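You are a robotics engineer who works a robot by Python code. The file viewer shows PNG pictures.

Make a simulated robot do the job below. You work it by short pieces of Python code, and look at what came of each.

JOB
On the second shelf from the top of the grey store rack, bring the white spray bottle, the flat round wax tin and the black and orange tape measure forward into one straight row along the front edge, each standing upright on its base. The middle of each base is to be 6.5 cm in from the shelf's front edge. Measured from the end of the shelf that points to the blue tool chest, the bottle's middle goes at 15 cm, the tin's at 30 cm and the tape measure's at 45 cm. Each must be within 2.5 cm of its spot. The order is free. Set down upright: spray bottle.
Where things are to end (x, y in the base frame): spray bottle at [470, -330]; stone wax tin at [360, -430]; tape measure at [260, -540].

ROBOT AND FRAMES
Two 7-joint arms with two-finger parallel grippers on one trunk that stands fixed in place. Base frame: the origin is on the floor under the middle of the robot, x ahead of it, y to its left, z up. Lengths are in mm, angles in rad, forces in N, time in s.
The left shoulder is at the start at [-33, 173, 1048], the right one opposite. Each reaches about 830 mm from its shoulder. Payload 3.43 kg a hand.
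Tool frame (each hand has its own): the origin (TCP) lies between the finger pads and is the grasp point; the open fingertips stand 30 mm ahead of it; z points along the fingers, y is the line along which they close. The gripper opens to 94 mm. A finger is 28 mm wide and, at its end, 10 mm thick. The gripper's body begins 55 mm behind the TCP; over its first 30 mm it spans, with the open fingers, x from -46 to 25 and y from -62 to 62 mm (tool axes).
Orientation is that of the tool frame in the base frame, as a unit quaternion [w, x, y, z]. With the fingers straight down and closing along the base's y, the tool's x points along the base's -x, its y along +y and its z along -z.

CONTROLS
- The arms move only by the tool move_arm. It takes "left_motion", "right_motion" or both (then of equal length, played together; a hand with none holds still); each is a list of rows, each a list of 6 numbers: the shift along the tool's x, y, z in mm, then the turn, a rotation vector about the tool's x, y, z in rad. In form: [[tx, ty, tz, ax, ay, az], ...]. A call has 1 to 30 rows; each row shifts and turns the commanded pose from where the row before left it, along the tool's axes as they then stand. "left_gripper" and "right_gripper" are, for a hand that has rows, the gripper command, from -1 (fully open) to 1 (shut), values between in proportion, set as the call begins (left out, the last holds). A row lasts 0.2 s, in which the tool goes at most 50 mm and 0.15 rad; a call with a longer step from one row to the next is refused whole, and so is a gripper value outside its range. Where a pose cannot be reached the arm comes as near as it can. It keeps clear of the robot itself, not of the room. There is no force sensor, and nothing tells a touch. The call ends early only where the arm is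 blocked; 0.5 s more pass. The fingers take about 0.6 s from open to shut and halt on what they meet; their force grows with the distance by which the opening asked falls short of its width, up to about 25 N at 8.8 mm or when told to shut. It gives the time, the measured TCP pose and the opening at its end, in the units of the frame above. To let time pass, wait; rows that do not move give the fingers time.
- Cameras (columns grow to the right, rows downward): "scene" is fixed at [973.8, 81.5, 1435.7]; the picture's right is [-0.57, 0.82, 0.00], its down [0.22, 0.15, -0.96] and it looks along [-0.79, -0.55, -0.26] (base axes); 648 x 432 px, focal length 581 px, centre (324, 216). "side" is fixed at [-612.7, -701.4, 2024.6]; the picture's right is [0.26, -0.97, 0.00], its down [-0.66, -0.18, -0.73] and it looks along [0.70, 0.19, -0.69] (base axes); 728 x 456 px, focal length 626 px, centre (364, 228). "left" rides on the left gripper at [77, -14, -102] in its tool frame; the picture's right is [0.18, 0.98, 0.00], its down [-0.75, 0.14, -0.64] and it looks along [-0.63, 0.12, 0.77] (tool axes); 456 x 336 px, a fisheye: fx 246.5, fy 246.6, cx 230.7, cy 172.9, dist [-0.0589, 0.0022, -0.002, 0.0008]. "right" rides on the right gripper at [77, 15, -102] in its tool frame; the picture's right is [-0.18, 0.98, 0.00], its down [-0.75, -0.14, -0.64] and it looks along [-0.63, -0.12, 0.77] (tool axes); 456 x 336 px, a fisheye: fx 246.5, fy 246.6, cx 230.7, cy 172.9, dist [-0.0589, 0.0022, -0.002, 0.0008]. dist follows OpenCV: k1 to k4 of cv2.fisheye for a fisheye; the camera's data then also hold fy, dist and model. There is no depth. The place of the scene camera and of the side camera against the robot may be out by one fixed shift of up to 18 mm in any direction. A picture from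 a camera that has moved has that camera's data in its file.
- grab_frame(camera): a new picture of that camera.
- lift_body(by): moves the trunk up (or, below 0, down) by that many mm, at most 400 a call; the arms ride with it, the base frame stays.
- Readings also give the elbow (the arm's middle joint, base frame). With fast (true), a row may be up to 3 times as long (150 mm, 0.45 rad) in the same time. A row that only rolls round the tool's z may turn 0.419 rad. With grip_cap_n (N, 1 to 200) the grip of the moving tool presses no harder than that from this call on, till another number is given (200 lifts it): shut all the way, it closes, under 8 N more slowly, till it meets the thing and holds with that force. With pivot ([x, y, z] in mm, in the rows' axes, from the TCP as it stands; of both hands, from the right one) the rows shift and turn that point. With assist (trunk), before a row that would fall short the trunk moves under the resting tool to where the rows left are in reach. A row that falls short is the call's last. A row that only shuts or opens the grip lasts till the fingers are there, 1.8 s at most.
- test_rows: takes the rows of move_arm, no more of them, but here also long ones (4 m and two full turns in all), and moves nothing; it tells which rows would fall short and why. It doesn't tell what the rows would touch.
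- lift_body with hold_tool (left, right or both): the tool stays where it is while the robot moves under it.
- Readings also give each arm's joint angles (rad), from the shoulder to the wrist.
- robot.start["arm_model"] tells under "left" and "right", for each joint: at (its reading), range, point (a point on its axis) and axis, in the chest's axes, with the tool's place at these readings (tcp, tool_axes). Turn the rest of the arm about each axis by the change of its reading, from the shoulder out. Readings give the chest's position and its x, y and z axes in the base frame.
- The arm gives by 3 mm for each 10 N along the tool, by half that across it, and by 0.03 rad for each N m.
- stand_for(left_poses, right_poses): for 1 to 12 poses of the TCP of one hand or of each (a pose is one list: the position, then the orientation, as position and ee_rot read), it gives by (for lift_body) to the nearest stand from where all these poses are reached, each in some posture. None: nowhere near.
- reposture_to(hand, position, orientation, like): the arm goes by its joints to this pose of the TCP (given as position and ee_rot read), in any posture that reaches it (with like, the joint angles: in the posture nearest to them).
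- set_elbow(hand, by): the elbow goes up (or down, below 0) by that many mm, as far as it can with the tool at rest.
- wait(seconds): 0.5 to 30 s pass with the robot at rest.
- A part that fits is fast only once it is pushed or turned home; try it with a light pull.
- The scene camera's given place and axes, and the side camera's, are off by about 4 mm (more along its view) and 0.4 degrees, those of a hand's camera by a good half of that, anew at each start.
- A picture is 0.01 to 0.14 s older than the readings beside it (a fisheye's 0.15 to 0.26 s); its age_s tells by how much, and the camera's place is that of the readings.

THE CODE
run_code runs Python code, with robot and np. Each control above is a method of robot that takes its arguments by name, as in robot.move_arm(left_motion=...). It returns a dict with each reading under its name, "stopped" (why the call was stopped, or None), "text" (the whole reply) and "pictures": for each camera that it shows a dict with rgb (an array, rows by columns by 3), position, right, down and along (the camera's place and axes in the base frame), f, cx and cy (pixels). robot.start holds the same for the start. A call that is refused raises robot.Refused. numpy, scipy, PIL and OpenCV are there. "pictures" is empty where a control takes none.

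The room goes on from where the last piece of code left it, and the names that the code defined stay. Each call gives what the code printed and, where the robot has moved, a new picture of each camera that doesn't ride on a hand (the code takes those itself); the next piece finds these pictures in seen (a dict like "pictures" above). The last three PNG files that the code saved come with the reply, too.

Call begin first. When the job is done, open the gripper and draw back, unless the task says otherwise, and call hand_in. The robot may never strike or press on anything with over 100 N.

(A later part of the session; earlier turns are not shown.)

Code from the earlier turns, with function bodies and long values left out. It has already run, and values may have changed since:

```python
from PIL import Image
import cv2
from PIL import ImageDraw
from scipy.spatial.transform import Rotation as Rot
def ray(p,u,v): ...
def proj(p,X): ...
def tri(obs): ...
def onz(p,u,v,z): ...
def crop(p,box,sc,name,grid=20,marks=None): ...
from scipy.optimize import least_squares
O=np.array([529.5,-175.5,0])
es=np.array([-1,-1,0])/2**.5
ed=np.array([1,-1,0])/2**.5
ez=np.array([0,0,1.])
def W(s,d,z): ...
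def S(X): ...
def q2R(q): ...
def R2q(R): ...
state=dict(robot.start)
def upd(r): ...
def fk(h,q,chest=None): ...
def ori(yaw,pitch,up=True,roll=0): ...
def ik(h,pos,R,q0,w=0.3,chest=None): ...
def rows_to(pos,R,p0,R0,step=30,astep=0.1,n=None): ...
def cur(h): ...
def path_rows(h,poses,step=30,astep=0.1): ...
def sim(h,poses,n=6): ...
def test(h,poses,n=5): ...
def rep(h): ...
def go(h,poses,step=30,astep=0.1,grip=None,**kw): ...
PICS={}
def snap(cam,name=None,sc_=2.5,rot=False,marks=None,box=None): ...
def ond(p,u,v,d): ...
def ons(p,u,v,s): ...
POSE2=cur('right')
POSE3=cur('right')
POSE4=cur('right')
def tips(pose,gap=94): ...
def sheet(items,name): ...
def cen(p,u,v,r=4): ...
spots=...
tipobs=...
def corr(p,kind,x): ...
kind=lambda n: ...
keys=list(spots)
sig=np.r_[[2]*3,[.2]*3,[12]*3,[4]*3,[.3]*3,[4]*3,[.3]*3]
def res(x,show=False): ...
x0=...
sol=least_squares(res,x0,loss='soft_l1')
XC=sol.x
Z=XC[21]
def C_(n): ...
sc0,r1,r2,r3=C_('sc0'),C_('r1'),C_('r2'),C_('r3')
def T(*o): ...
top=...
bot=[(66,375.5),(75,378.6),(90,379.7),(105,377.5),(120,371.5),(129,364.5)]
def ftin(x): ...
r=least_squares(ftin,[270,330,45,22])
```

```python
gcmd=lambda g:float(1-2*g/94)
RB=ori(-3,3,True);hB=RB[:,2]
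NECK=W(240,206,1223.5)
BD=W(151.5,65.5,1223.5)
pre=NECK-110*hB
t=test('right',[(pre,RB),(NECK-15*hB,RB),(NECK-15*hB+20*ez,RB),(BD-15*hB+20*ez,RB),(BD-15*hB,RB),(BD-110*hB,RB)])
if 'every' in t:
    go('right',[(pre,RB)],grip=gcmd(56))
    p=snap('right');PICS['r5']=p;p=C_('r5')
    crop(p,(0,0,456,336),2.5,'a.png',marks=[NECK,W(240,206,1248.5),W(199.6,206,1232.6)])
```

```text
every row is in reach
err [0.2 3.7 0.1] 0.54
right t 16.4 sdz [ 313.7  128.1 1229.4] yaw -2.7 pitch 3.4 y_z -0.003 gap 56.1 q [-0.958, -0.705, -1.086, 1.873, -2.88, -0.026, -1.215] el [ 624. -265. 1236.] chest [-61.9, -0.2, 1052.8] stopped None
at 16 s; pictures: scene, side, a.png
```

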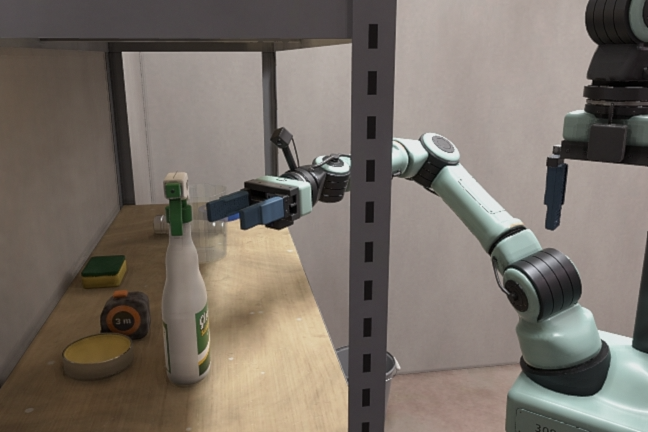

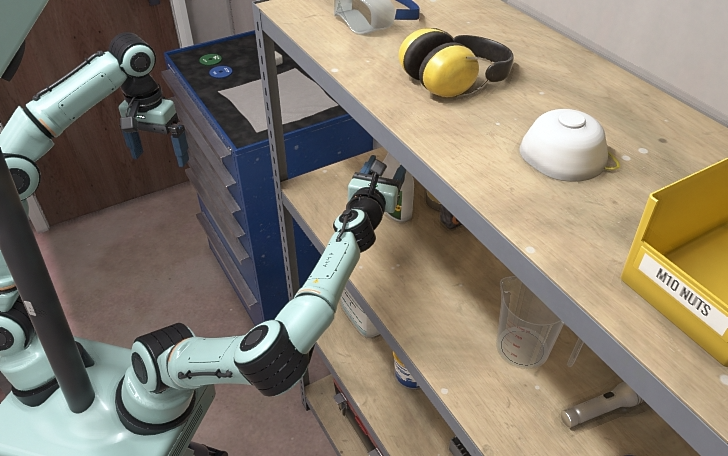

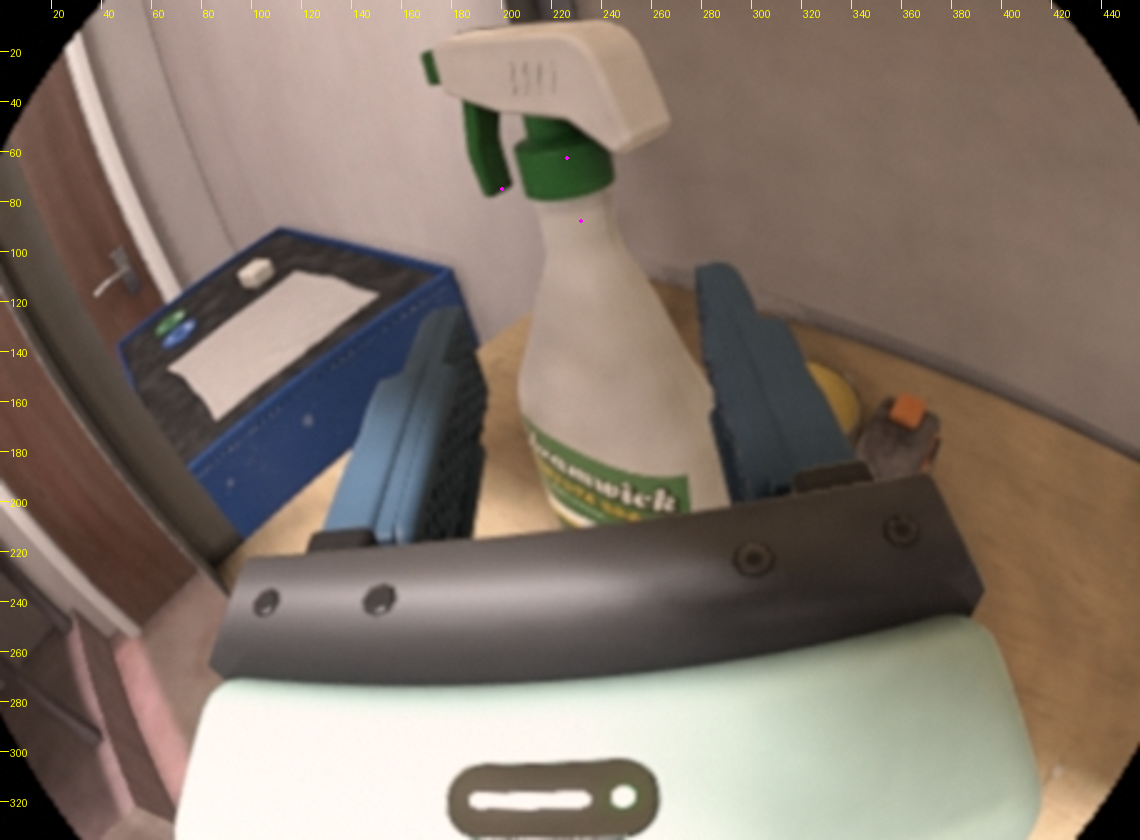

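```python
def tool(h,X):
    p,R=cur(h);return R.T@(np.array(X)-p)
go('right',[(NECK-58*hB,RB)],step=20,grip=gcmd(48))
print(tool('right',NECK))
t=test('right',[(NECK-15*hB,RB),(NECK-15*hB+20*ez,RB),(BD-15*hB+20*ez,RB),(BD-15*hB,RB),(BD-110*hB,RB)])
PICS['r6']=snap('right');p=C_('r6')
crop(p,(130,0,340,210),4.5,'a.png',marks=[NECK,W(240,206,1248.5),W(199.6,206,1232.6)]+[NECK+y*RB[:,1] for y in(-14,14)])
crop(snap('scene'),(140,150,300,290),6,'b.png')
```

```text
err [-0.1 -1.4 -1. ] 0.27
right t 17.5 sdz [ 278.7  161.6 1225.5] yaw -3.1 pitch 3.1 y_z 0.004 gap 48.1 q [-1.182, -0.651, -1.248, 1.761, -2.871, 0.026, -1.232] el [ 593. -226. 1234.] chest [-62.2, -0.4, 1052.7] stopped None
[ 1.16  0.91 58.91]
every row is in reach
at 18 s; pictures: scene, side, a.png, b.png
```

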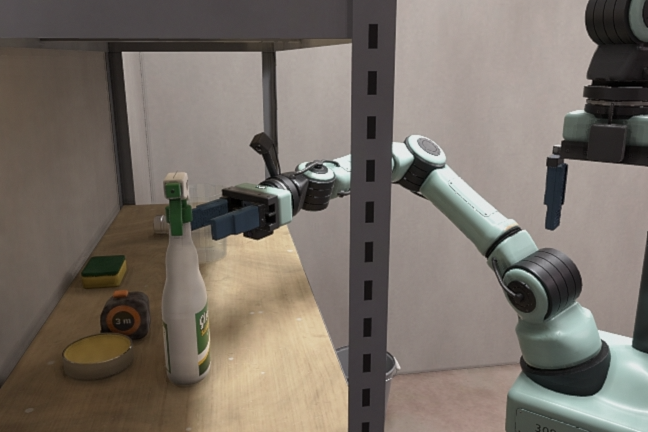

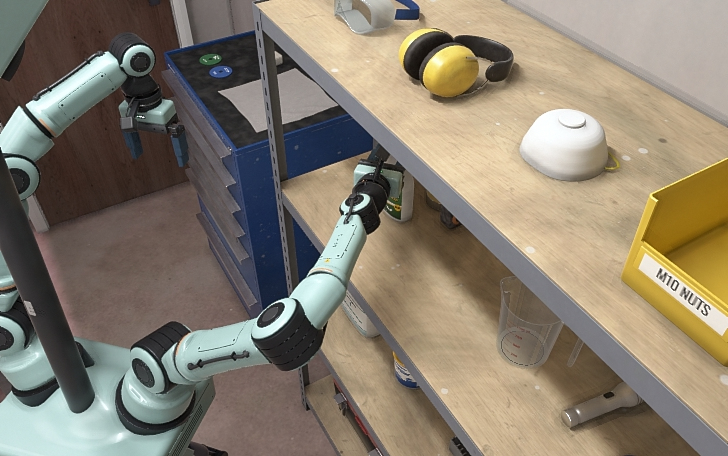

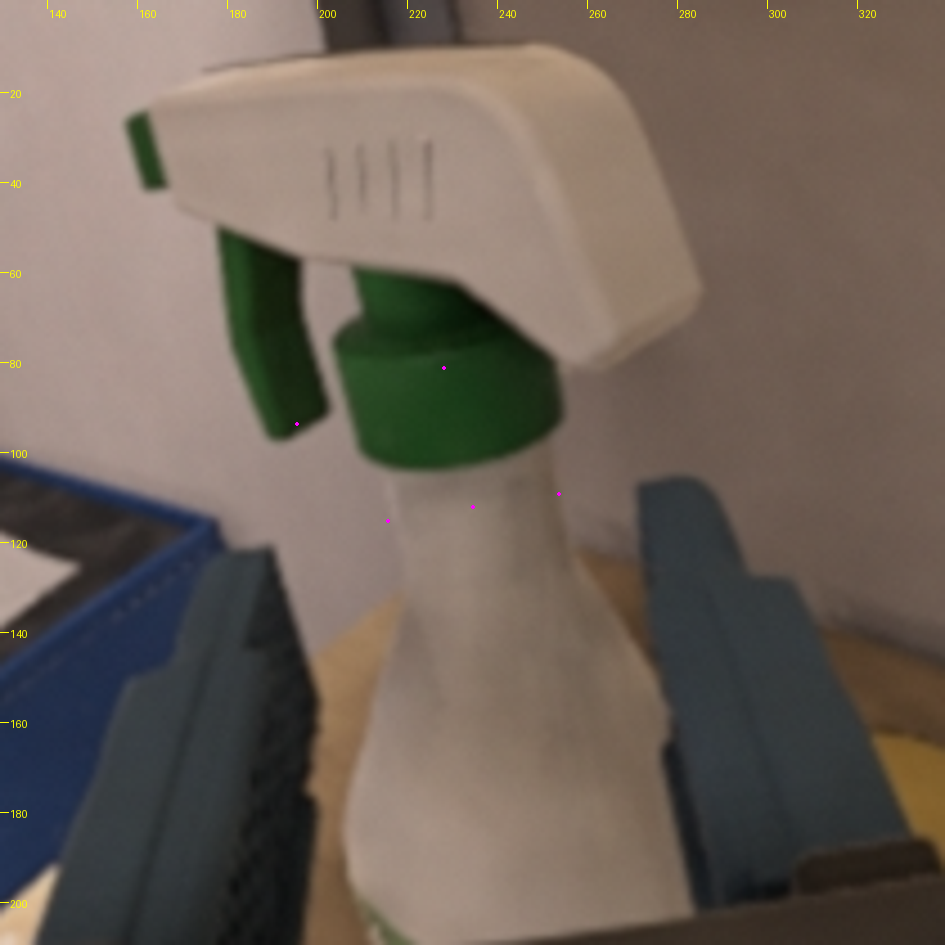

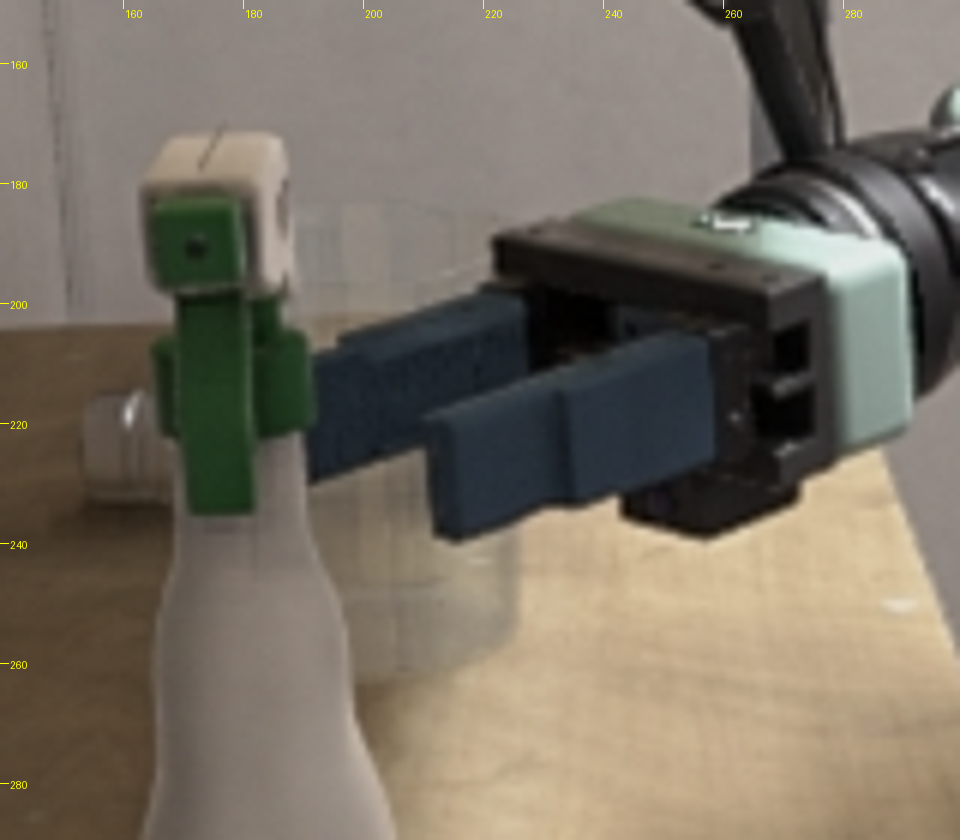

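```python
r=upd(robot.move_arm(right_motion=[[0,0.2,11,0,0,0]]*4));rep('right')
print(tool('right',NECK),tool('right',W(199.6,206,1232.6)))
PICS['r7']=snap('right');p=C_('r7')
crop(p,(130,0,340,230),4.2,'a.png',marks=[NECK,W(240,206,1248.5),W(199.6,206,1232.6)])
crop(snap('scene'),(140,150,300,290),6,'b.png')
```

```text
right t 18.8 sdz [ 248.5  195.2 1224.1] yaw -3.2 pitch 3.2 y_z 0.003 gap 48.1 q [-1.407, -0.621, -1.429, 1.623, -2.862, 0.024, -1.243] el [ 570. -194. 1229.] chest [-61.8, -0.4, 1052.8] stopped None
[ 0.15  0.81 13.74] [ 10.81 -29.26  40.14]
at 19 s; pictures: scene, side, a.png, b.png
```

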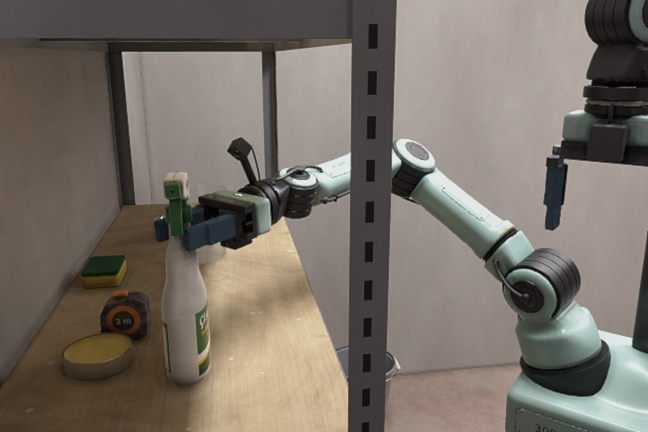

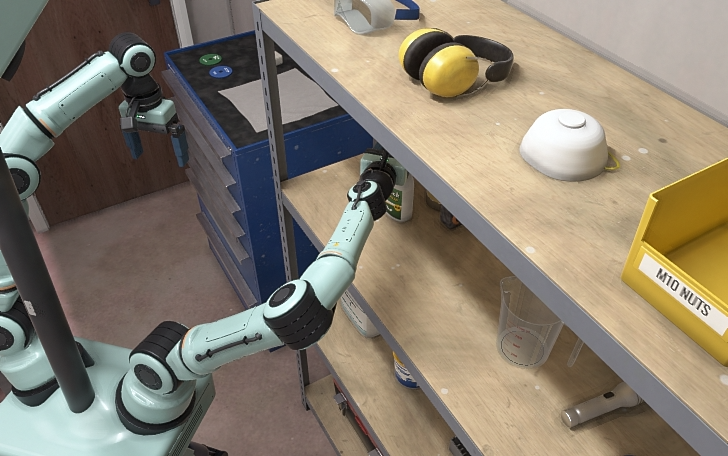

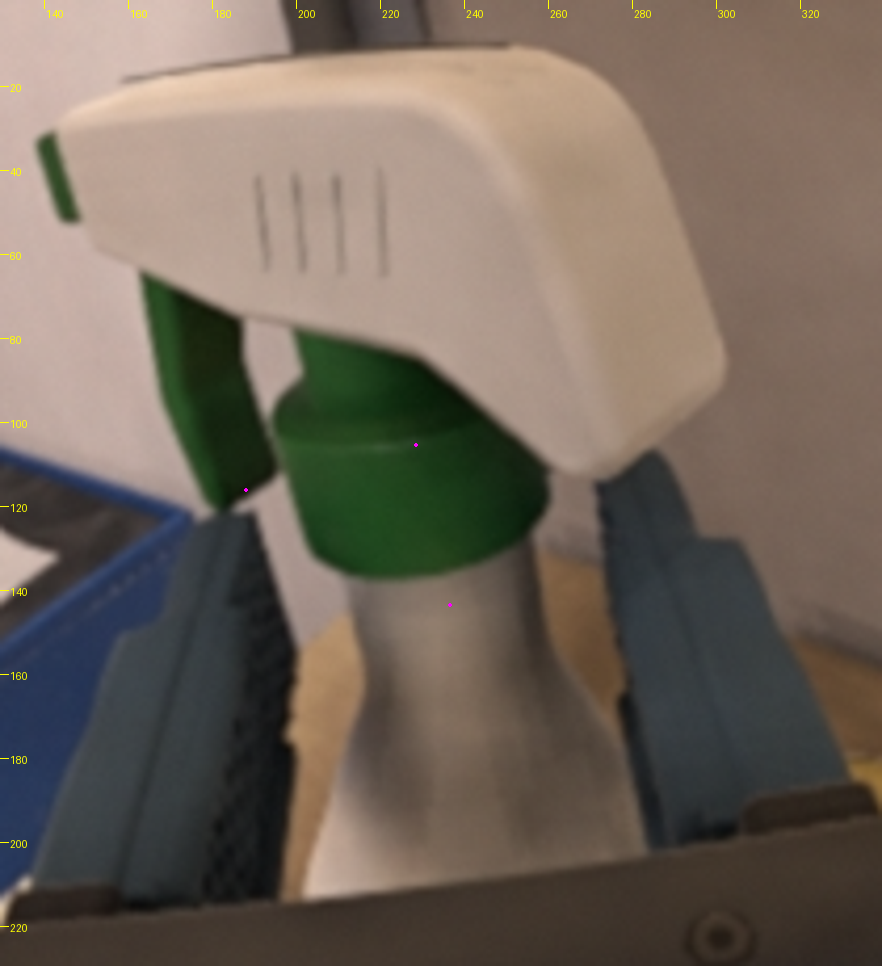

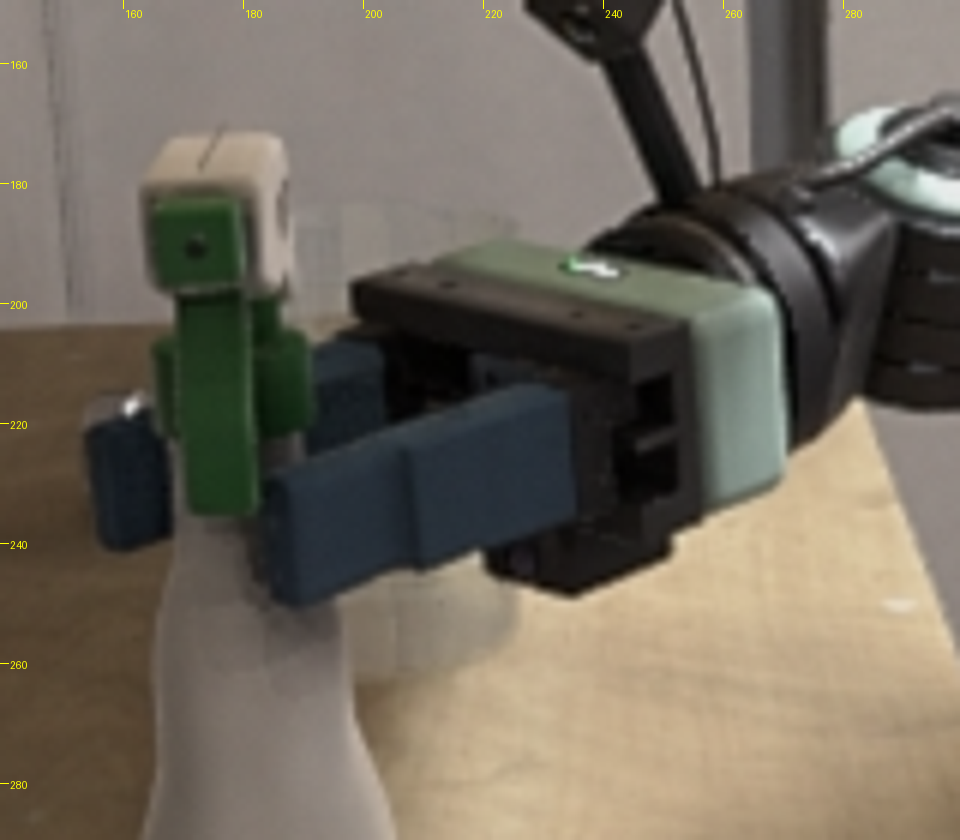

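```python
ZR=[[0,0,0,0,0,0]]
upd(robot.move_arm(right_motion=ZR,right_gripper=gcmd(34)));rep('right')
upd(robot.move_arm(right_motion=ZR*3,right_gripper=1));rep('right')
GB=cur('right')
PICS['r8']=snap('right')
crop(PICS['r8'],(130,0,340,230),3.5,'a.png')
if 20<state['right_finger_gap']<36:
    go('right',[(GB[0]+18*ez,GB[1])],step=5)
    PICS['r9']=snap('right');crop(PICS['r9'],(130,0,340,230),3.5,'b.png')
    crop(snap('scene'),(120,140,300,400),3.5,'c.png')
```

```text
right t 19.3 sdz [ 248.6  195.3 1224.1] yaw -3.2 pitch 3.2 y_z 0.003 gap 34.1 q [-1.407, -0.621, -1.429, 1.623, -2.862, 0.024, -1.243] el [ 568. -196. 1234.] chest [-62.0, -0.4, 1052.8] stopped None
right t 20.3 sdz [ 249.8  195.4 1223.5] yaw -3.2 pitch 3.0 y_z 0.0 gap 30.3 q [-1.407, -0.623, -1.428, 1.623, -2.861, 0.024, -1.243] el [ 568. -194. 1231.] chest [-62.0, -0.5, 1052.7] stopped None
err [-0.8  1.3 -0.6] 0.16
right t 21.8 sdz [ 248.9  196.7 1240.9] yaw -3.2 pitch 3.0 y_z 0.003 gap 30.3 q [-1.396, -0.574, -1.428, 1.585, -2.833, -0.014, -1.225] el [ 558. -199. 1246.] chest [-61.1, -0.4, 1050.6] stopped None
at 22 s; pictures: scene, side, a.png, b.png, c.png
```

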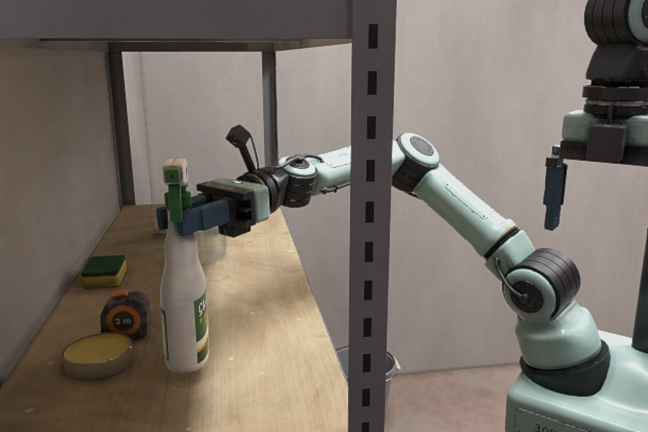

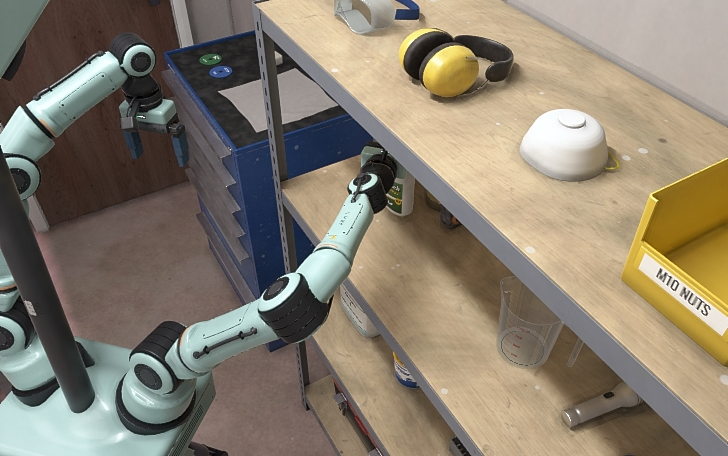

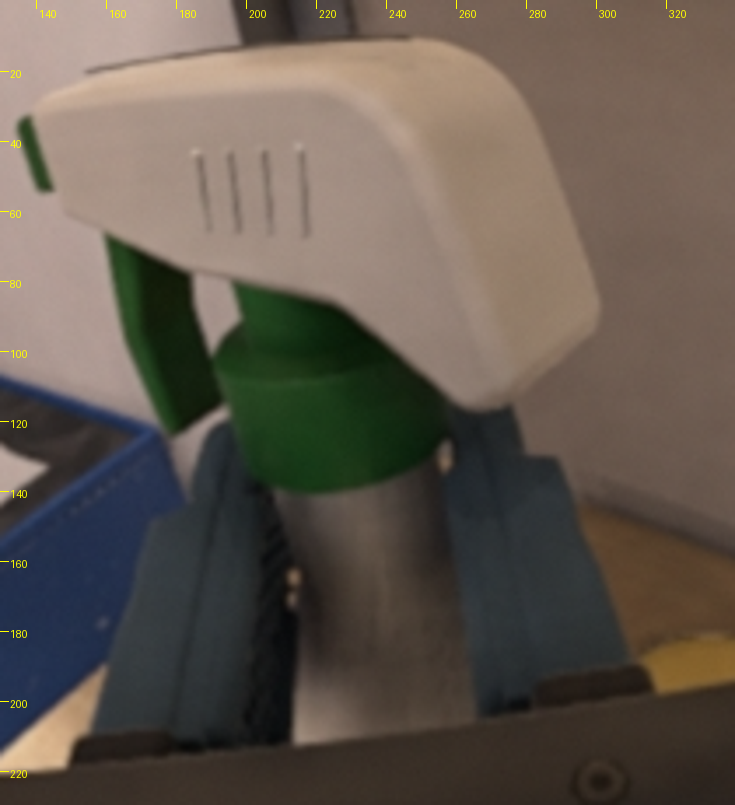

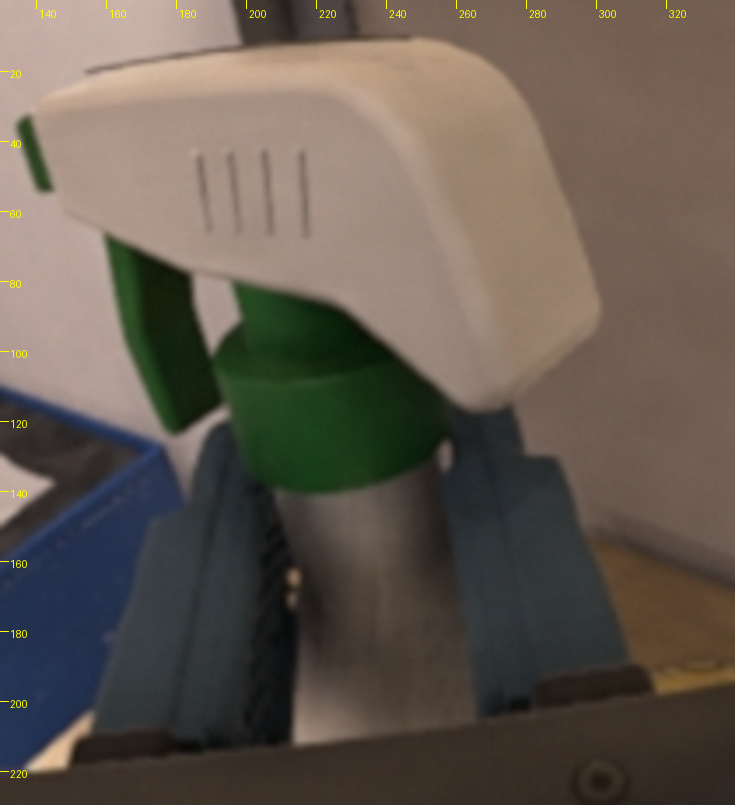

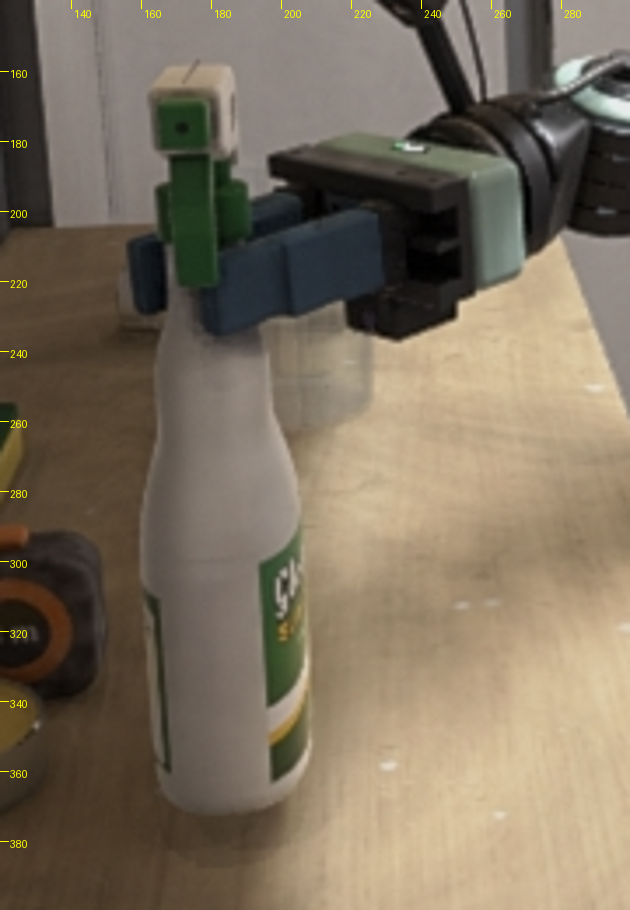

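```python
DB=GB[0]+(151.5-239)*es+(65.5-206)*ed
t=test('right',[(DB+18*ez,GB[1]),(DB,GB[1]),(DB-100*hB,GB[1])])
if 'every' in t:
    go('right',[(DB+18*ez,GB[1])],step=12)
    PICS['r10']=snap('right');crop(PICS['r10'],(0,0,456,336),2,'b.png')
    PICS['sd5']=snap('side');crop(C_('sd5'),(220,120,420,300),5,'c.png',marks=[W(151.5+55*np.cos(a),65.5+28*np.sin(a),Z) for a in np.arange(0,6.28,.3)])
```

```text
every row is in reach
err [ 0.9 -1.3  0.9] 0.34
right t 25.4 sdz [ 163.1   53.7 1242.4] yaw -2.9 pitch 3.0 y_z 0.004 gap 30.3 q [-1.232, -0.552, -1.005, 2.079, -2.51, 0.476, -1.422] el [ 568. -228. 1264.] chest [-61.6, -0.3, 1050.1] stopped None
at 25 s; pictures: scene, side, b.png, c.png
```

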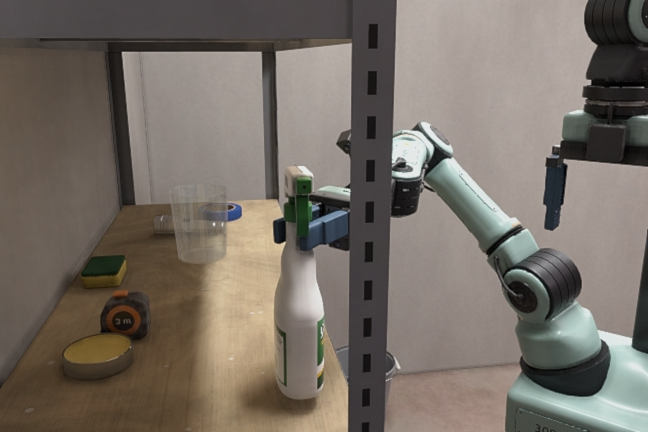

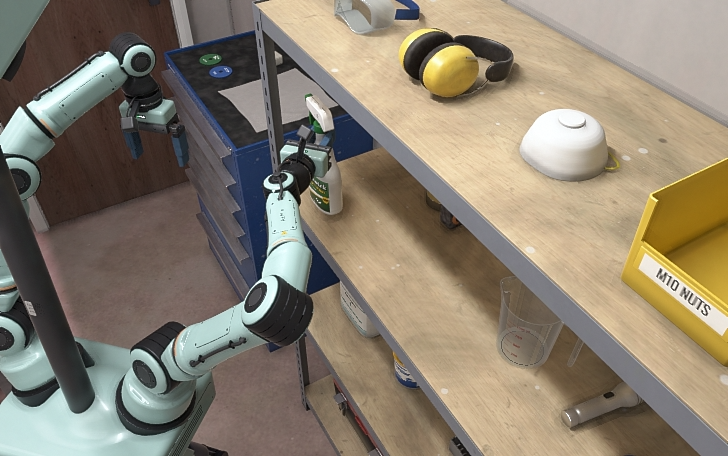

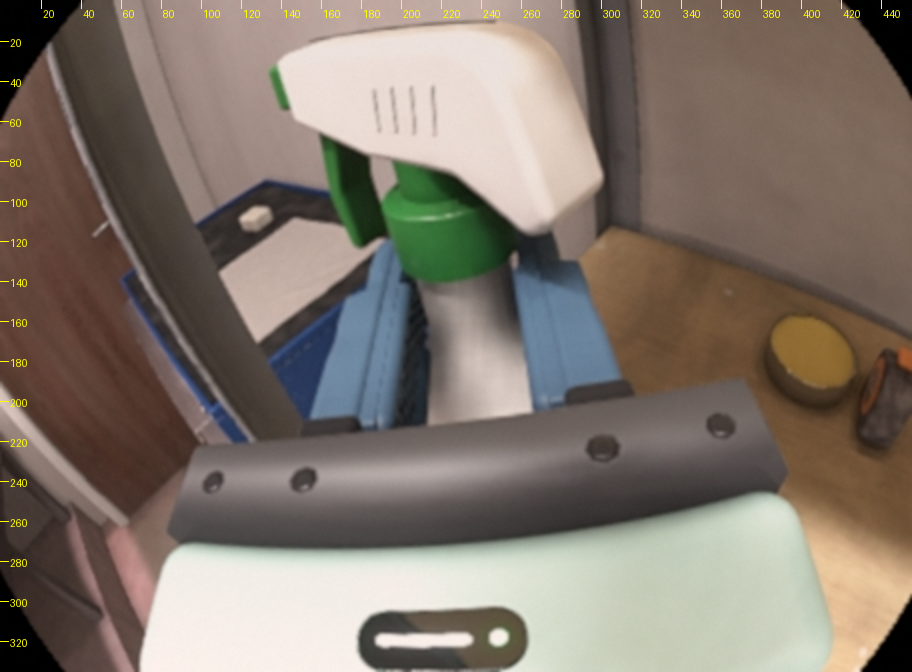

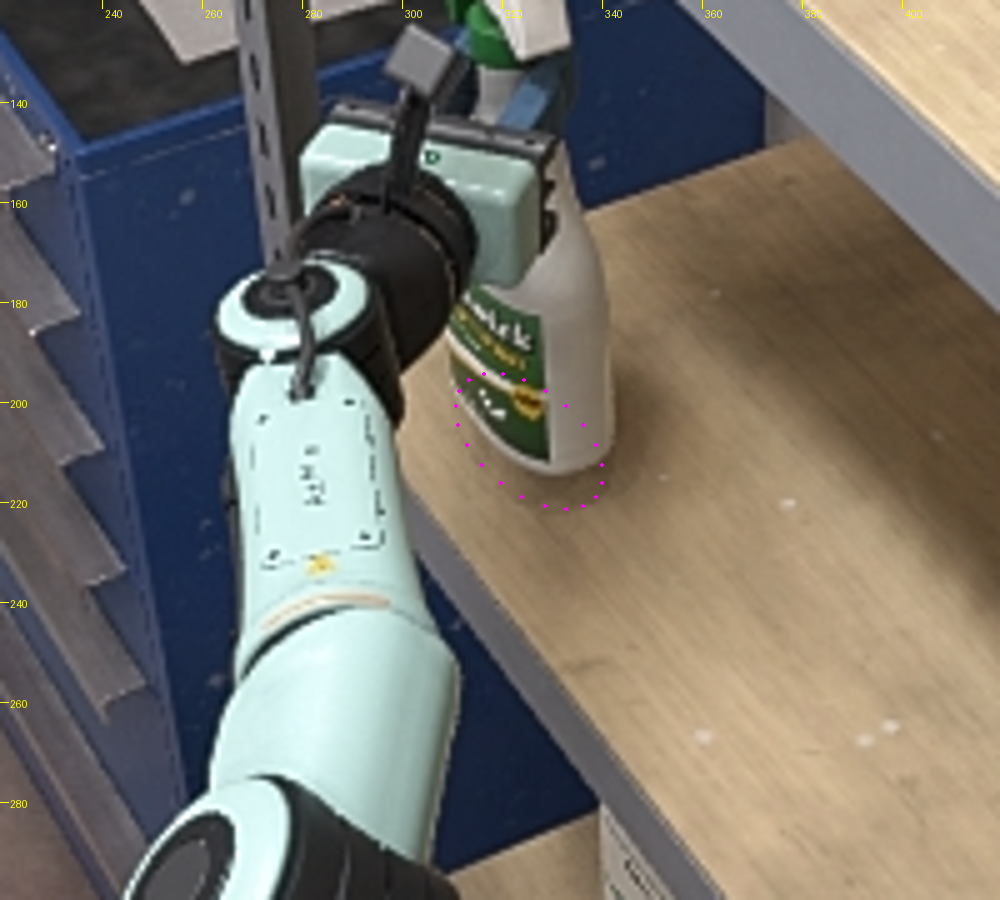

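```python
def rel(h,dv,step=5,grip=None,**kw):
    p,R=cur(h);dv=np.array(dv,float);n=max(1,int(np.ceil(np.linalg.norm(dv)/step)))
    a={h+'_motion':[[*map(float,R.T@dv/n),0,0,0]]*n}
    if grip is not None:a[h+'_gripper']=grip
    r=upd(robot.move_arm(**a,**kw));rep(h);return r
rel('right',-14*ez+0.5*ed,4)
rel('right',(1222.8-cur('right')[0][2])*ez,1.5)
crop(snap('scene'),(220,140,380,432),3.5,'c.png')
crop(snap('right'),(130,0,340,230),3.5,'a.png')
```

```text
right t 27.2 sdz [ 163.    54.2 1228.4] yaw -3.0 pitch 3.0 y_z 0.003 gap 30.3 q [-1.271, -0.583, -1.049, 2.11, -2.567, 0.51, -1.4] el [ 571. -219. 1256.] chest [-61.5, -0.3, 1050.1] stopped None
right t 28.4 sdz [ 162.1   53.6 1223.9] yaw -3.1 pitch 2.9 y_z 0.004 gap 30.3 q [-1.281, -0.593, -1.059, 2.121, -2.585, 0.52, -1.395] el [ 575. -219. 1251.] chest [-61.6, -0.3, 1050.2] stopped None
at 28 s; pictures: scene, side, c.png, a.png
```

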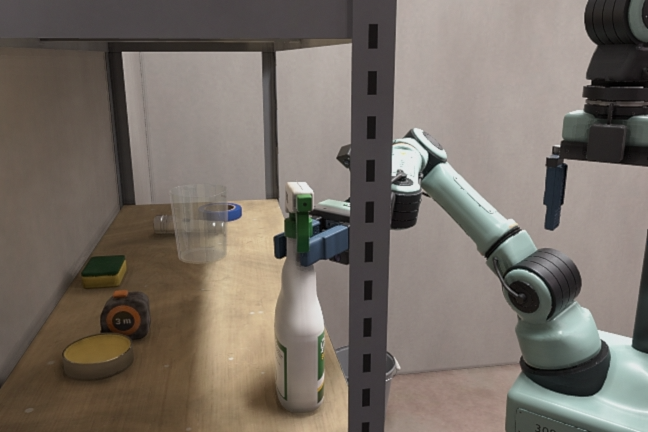

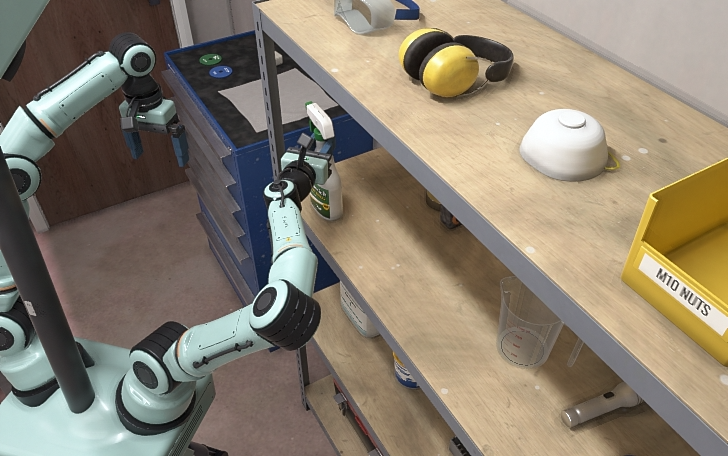

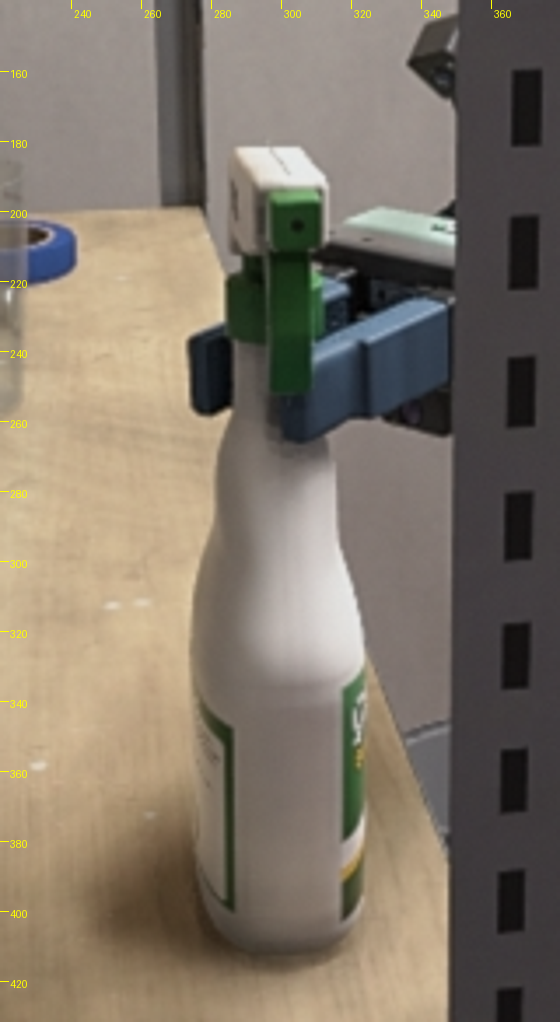

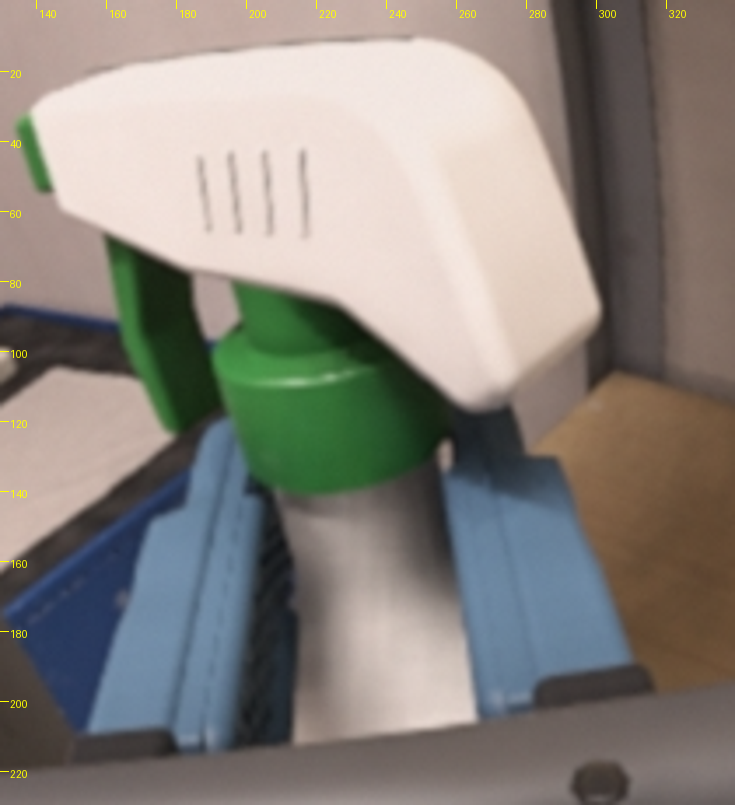

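```python
rel('right',-1.2*ez,1)
upd(robot.move_arm(right_motion=ZR*2,right_gripper=gcmd(36)));rep('right')
upd(robot.move_arm(right_motion=ZR,right_gripper=gcmd(50)));rep('right')
crop(snap('right'),(130,0,340,230),3,'a.png')
rel('right',-50*hB,10)
rel('right',-60*hB,20)
PICS['r11']=snap('right');crop(PICS['r11'],(0,0,456,336),2,'b.png')
```

```text
right t 29.0 sdz [ 162.    53.2 1223.9] yaw -3.1 pitch 2.8 y_z 0.004 gap 30.3 q [-1.283, -0.595, -1.061, 2.121, -2.587, 0.522, -1.395] el [ 573. -220. 1251.] chest [-62.3, -0.8, 1051.2] stopped None
right t 30.4 sdz [ 163.1   54.2 1222.7] yaw -3.1 pitch 2.8 y_z 0.004 gap 36.4 q [-1.29, -0.599, -1.068, 2.121, -2.594, 0.524, -1.391] el [ 575. -214. 1251.] chest [-62.4, -0.6, 1051.1] stopped None
right t 30.9 sdz [ 163.1   54.4 1222.7] yaw -3.1 pitch 2.8 y_z 0.004 gap 50.4 q [-1.29, -0.599, -1.07, 2.121, -2.595, 0.524, -1.391] el [ 575. -214. 1251.] chest [-62.4, -0.6, 1051.1] stopped None
right t 32.4 sdz [ 195.7   14.6 1223.7] yaw -3.2 pitch 2.8 y_z 0.003 gap 50.4 q [-1.061, -0.674, -0.846, 2.265, -2.519, 0.529, -1.436] el [ 607. -252. 1243.] chest [-62.6, -0.6, 1051.1] stopped None
right t 33.5 sdz [ 236.   -28.4 1227.7] yaw -2.9 pitch 2.9 y_z 0.004 gap 50.4 q [-0.815, -0.791, -0.618, 2.407, -2.393, 0.487, -1.51] el [ 644. -308. 1235.] chest [-62.3, -0.6, 1051.1] stopped None
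at 34 s; pictures: scene, side, a.png, b.png
```

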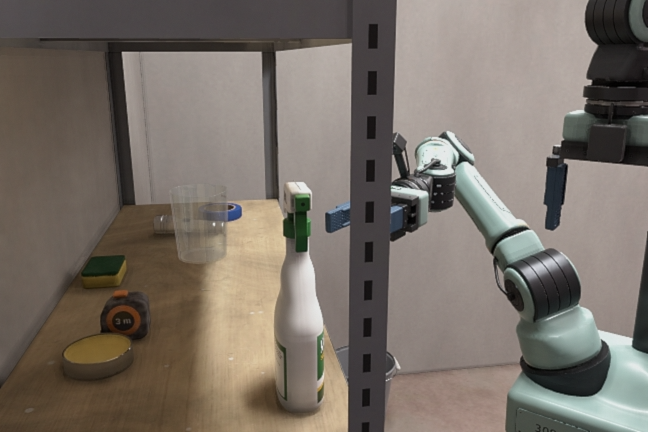

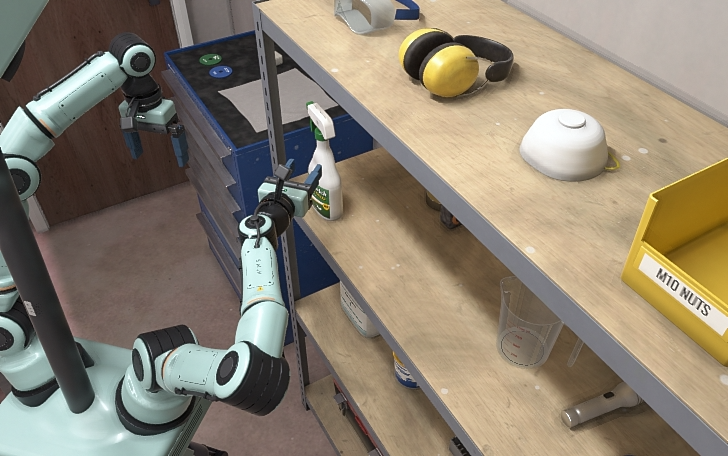

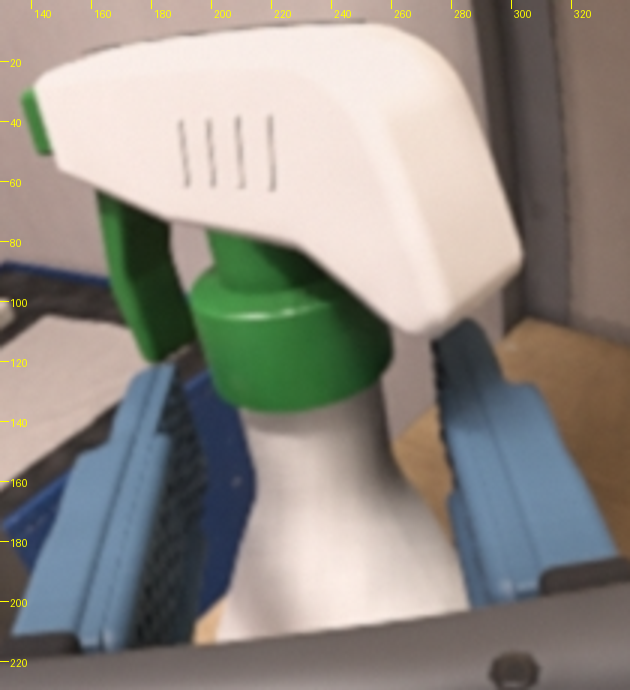

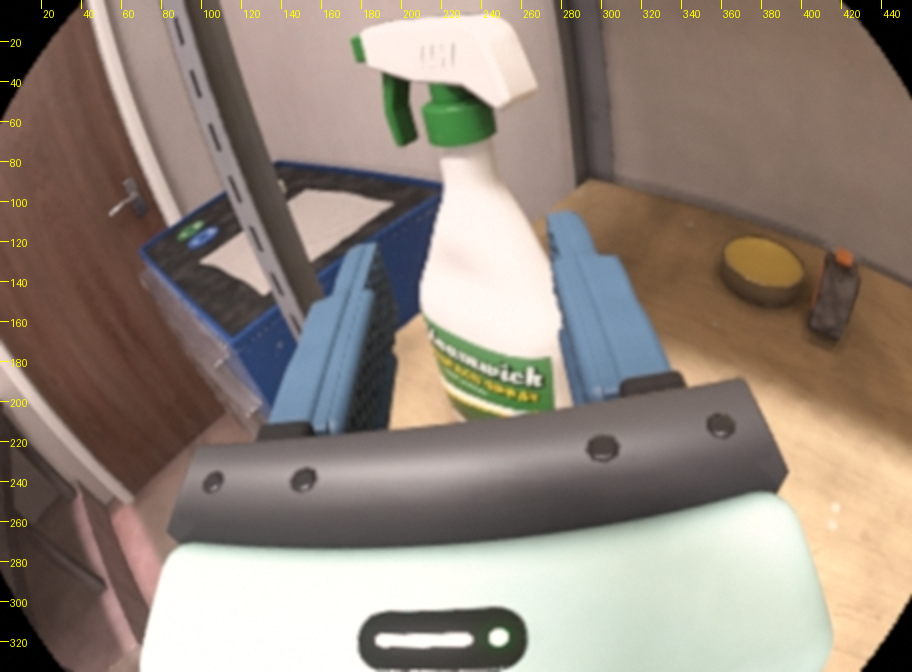

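```python
poses=[(W(350,0,1210),ori(-25,15,True)),(W(355,130,1170),ori(-45,30,True)),(W(355,215,1140),ori(-45,30,True))]
t=test('right',poses+[(W(355,300,1075),ori(-45,30,True)),(W(451,65,1100),ori(-45,30,True))])
if 'every' in t:
    go('right',poses[:2],grip=-1)
    snap('right','r12')
    go('right',poses[2:])
    snap('right','r13')
```

```text
every row is in reach
err [ 0.7  0.5 -0.1] 0.49
right t 36.1 sdz [ 355.7  130.5 1169.9] yaw -45.2 pitch 29.9 y_z -0.005 gap 94.1 q [-0.353, -0.213, -0.66, 1.897, -1.566, 0.552, -1.782] el [ 501. -300. 1340.] chest [-63.1, -0.3, 1050.6] stopped None
err [-0.7 -0.5 -0.9] 0.55
right t 37.3 sdz [ 354.3  214.5 1139.1] yaw -44.9 pitch 30.4 y_z 0.005 gap 94.1 q [-0.188, 0.143, -0.808, 1.616, -1.127, 0.213, -2.065] el [ 410. -242. 1329.] chest [-63.1, -0.3, 1050.7] stopped None
at 37 s; pictures: scene, side, r12.png, r13.png
```

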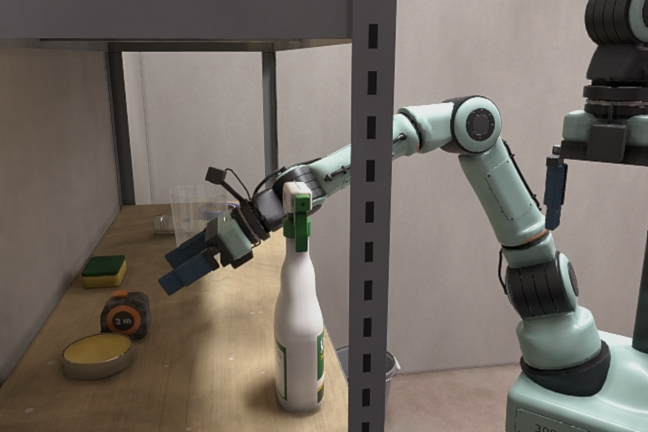

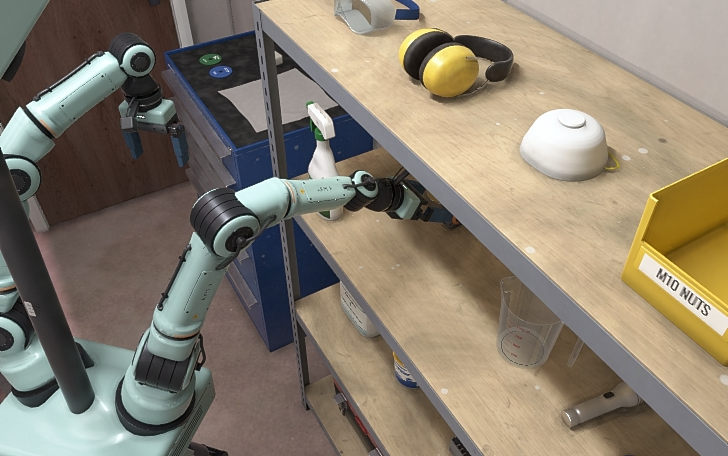

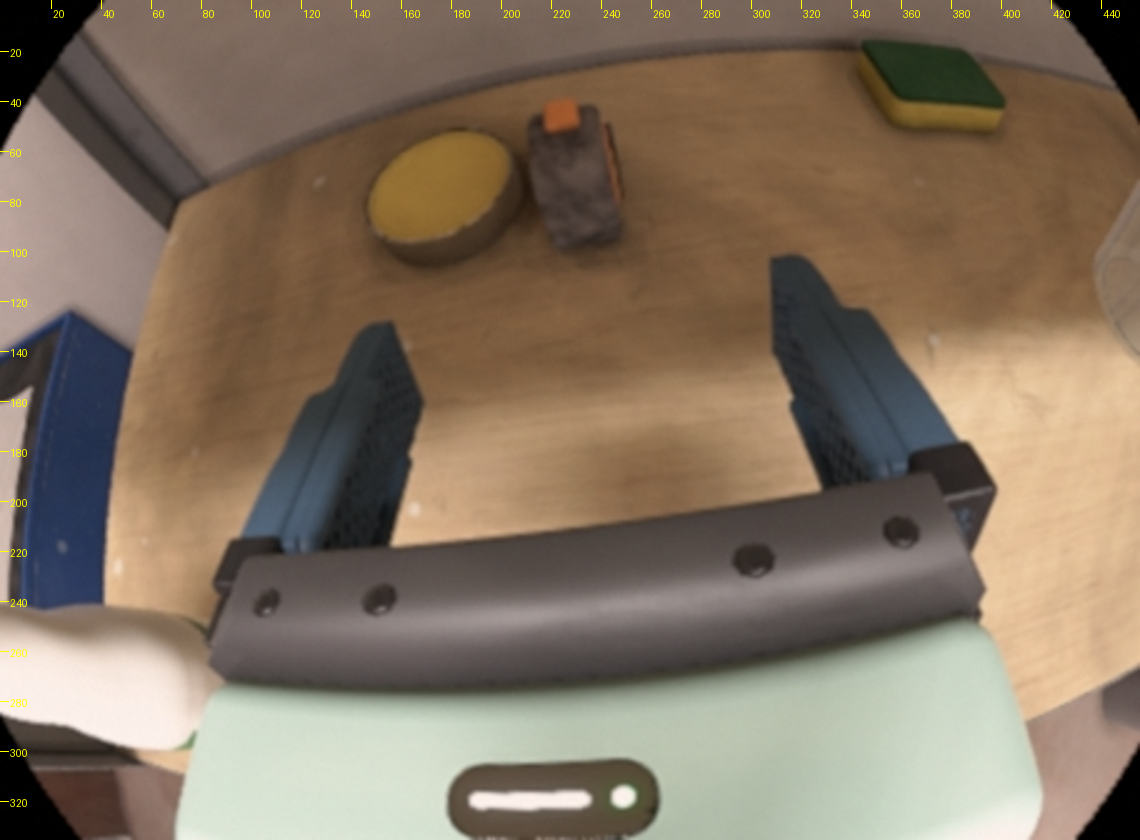

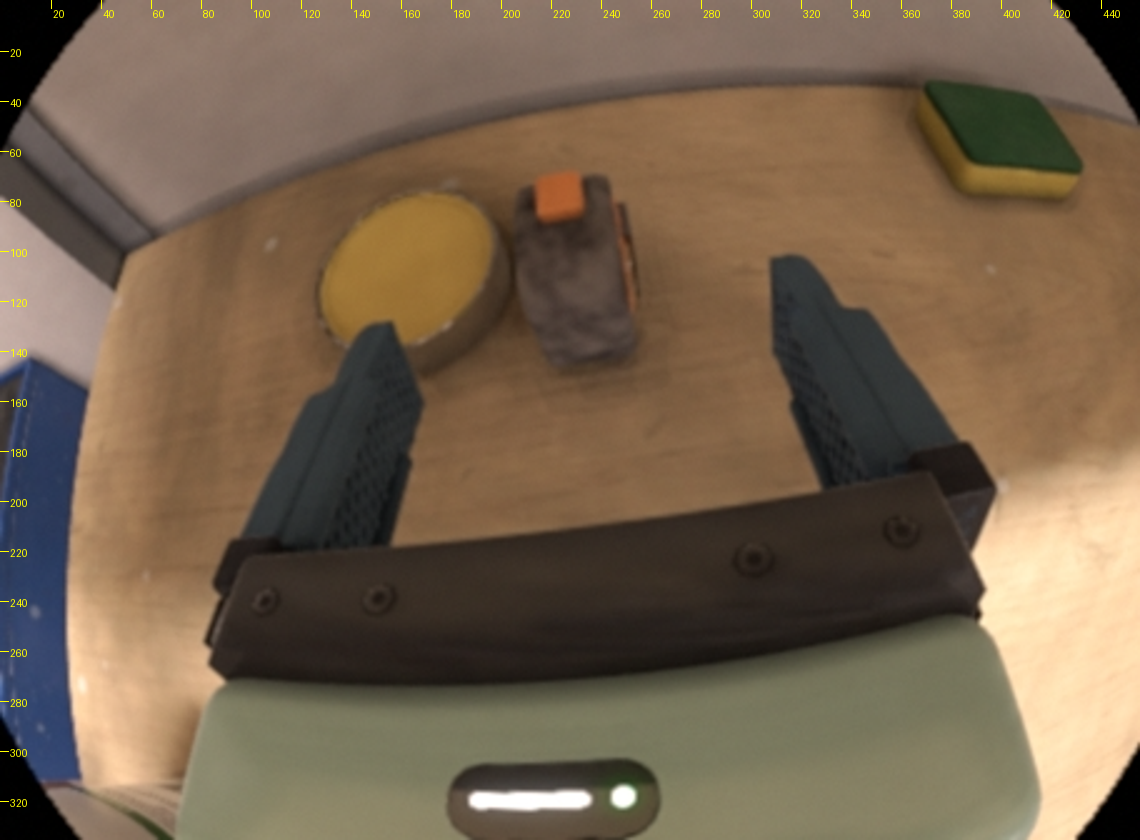

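```python
def projN(p,X):
    d=X-p['position'];x,y,z=d@p['right'],d@p['down'],d@p['along']
    if p.get('model')=='fisheye':
        r=np.hypot(x,y)+1e-9;th=np.arctan2(r,z);k=p['dist']
        td=th*(1+k[0]*th**2+k[1]*th**4+k[2]*th**6+k[3]*th**8)
        return p['cx']+p['f']*td*x/r,p['cy']+p['fy']*td*y/r
    return p['cx']+p['f']*x/z,p['cy']+p['f']*y/z
def ortho(p,s0,s1,d0,d1,z,k=5,name=None,circ=None,g=10):
    ss,dd=np.meshgrid(s0+np.arange(int((s1-s0)*k))/k,d1-np.arange(int((d1-d0)*k))/k)
    X=O+ss[...,None]*es+dd[...,None]*ed+z*ez
    u,v=projN(p,X);im=cv2.remap(p['rgb'],u.astype('f4'),v.astype('f4'),cv2.INTER_CUBIC)
    im=Image.fromarray(im);D=ImageDraw.Draw(im)
    for s in range(int(np.ceil(s0/g))*g,int(s1),g):
        for d in range(int(np.ceil(d0/g))*g,int(d1),g):
            x,y=(s-s0)*k,(d1-d)*k;D.rectangle([x-.5,y-.5,x+.5,y+.5],fill=(0,255,255))
        D.text(((s-s0)*k-8,2),str(s),fill=(255,255,0))
    for d in range(int(np.ceil(d0/g))*g,int(d1),g): D.text((2,(d1-d)*k-5),str(d),fill=(255,255,0))
    for c in circ or []:
        D.ellipse([(c[0]-c[2]-s0)*k,(d1-c[1]-c[2])*k,(c[0]+c[2]-s0)*k,(d1-c[1]+c[2])*k],outline=(255,0,255))
    if name: im.save(name)
    return im
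r12,r13=C_('r12'),C_('r13')
print('button',T((sc0,120,292),(r12,224,44),(r13,223,76)))
ortho(r13,310,410,250,370,Z+62,7,'a.png')
ortho(r12,210,410,250,400,Z+23,5,'b.png',circ=[(274.1,330.8,45.4)])
print([ons(sc0,u,v,335) for u,v in[(123,320.5),(100,320),(146,320),(123,300)]])
```

```text
button (array([ 351.3,  308.6, 1102. ]), [0.6, 1.1, 0.6])
[array([ 335.  ,  305.15, 1062.56]), array([ 335.  ,  337.33, 1066.1 ]), array([ 335.  ,  272.38, 1060.58]), array([ 335.  ,  302.11, 1095.09])]
at 37 s; pictures: a.png, b.png
```

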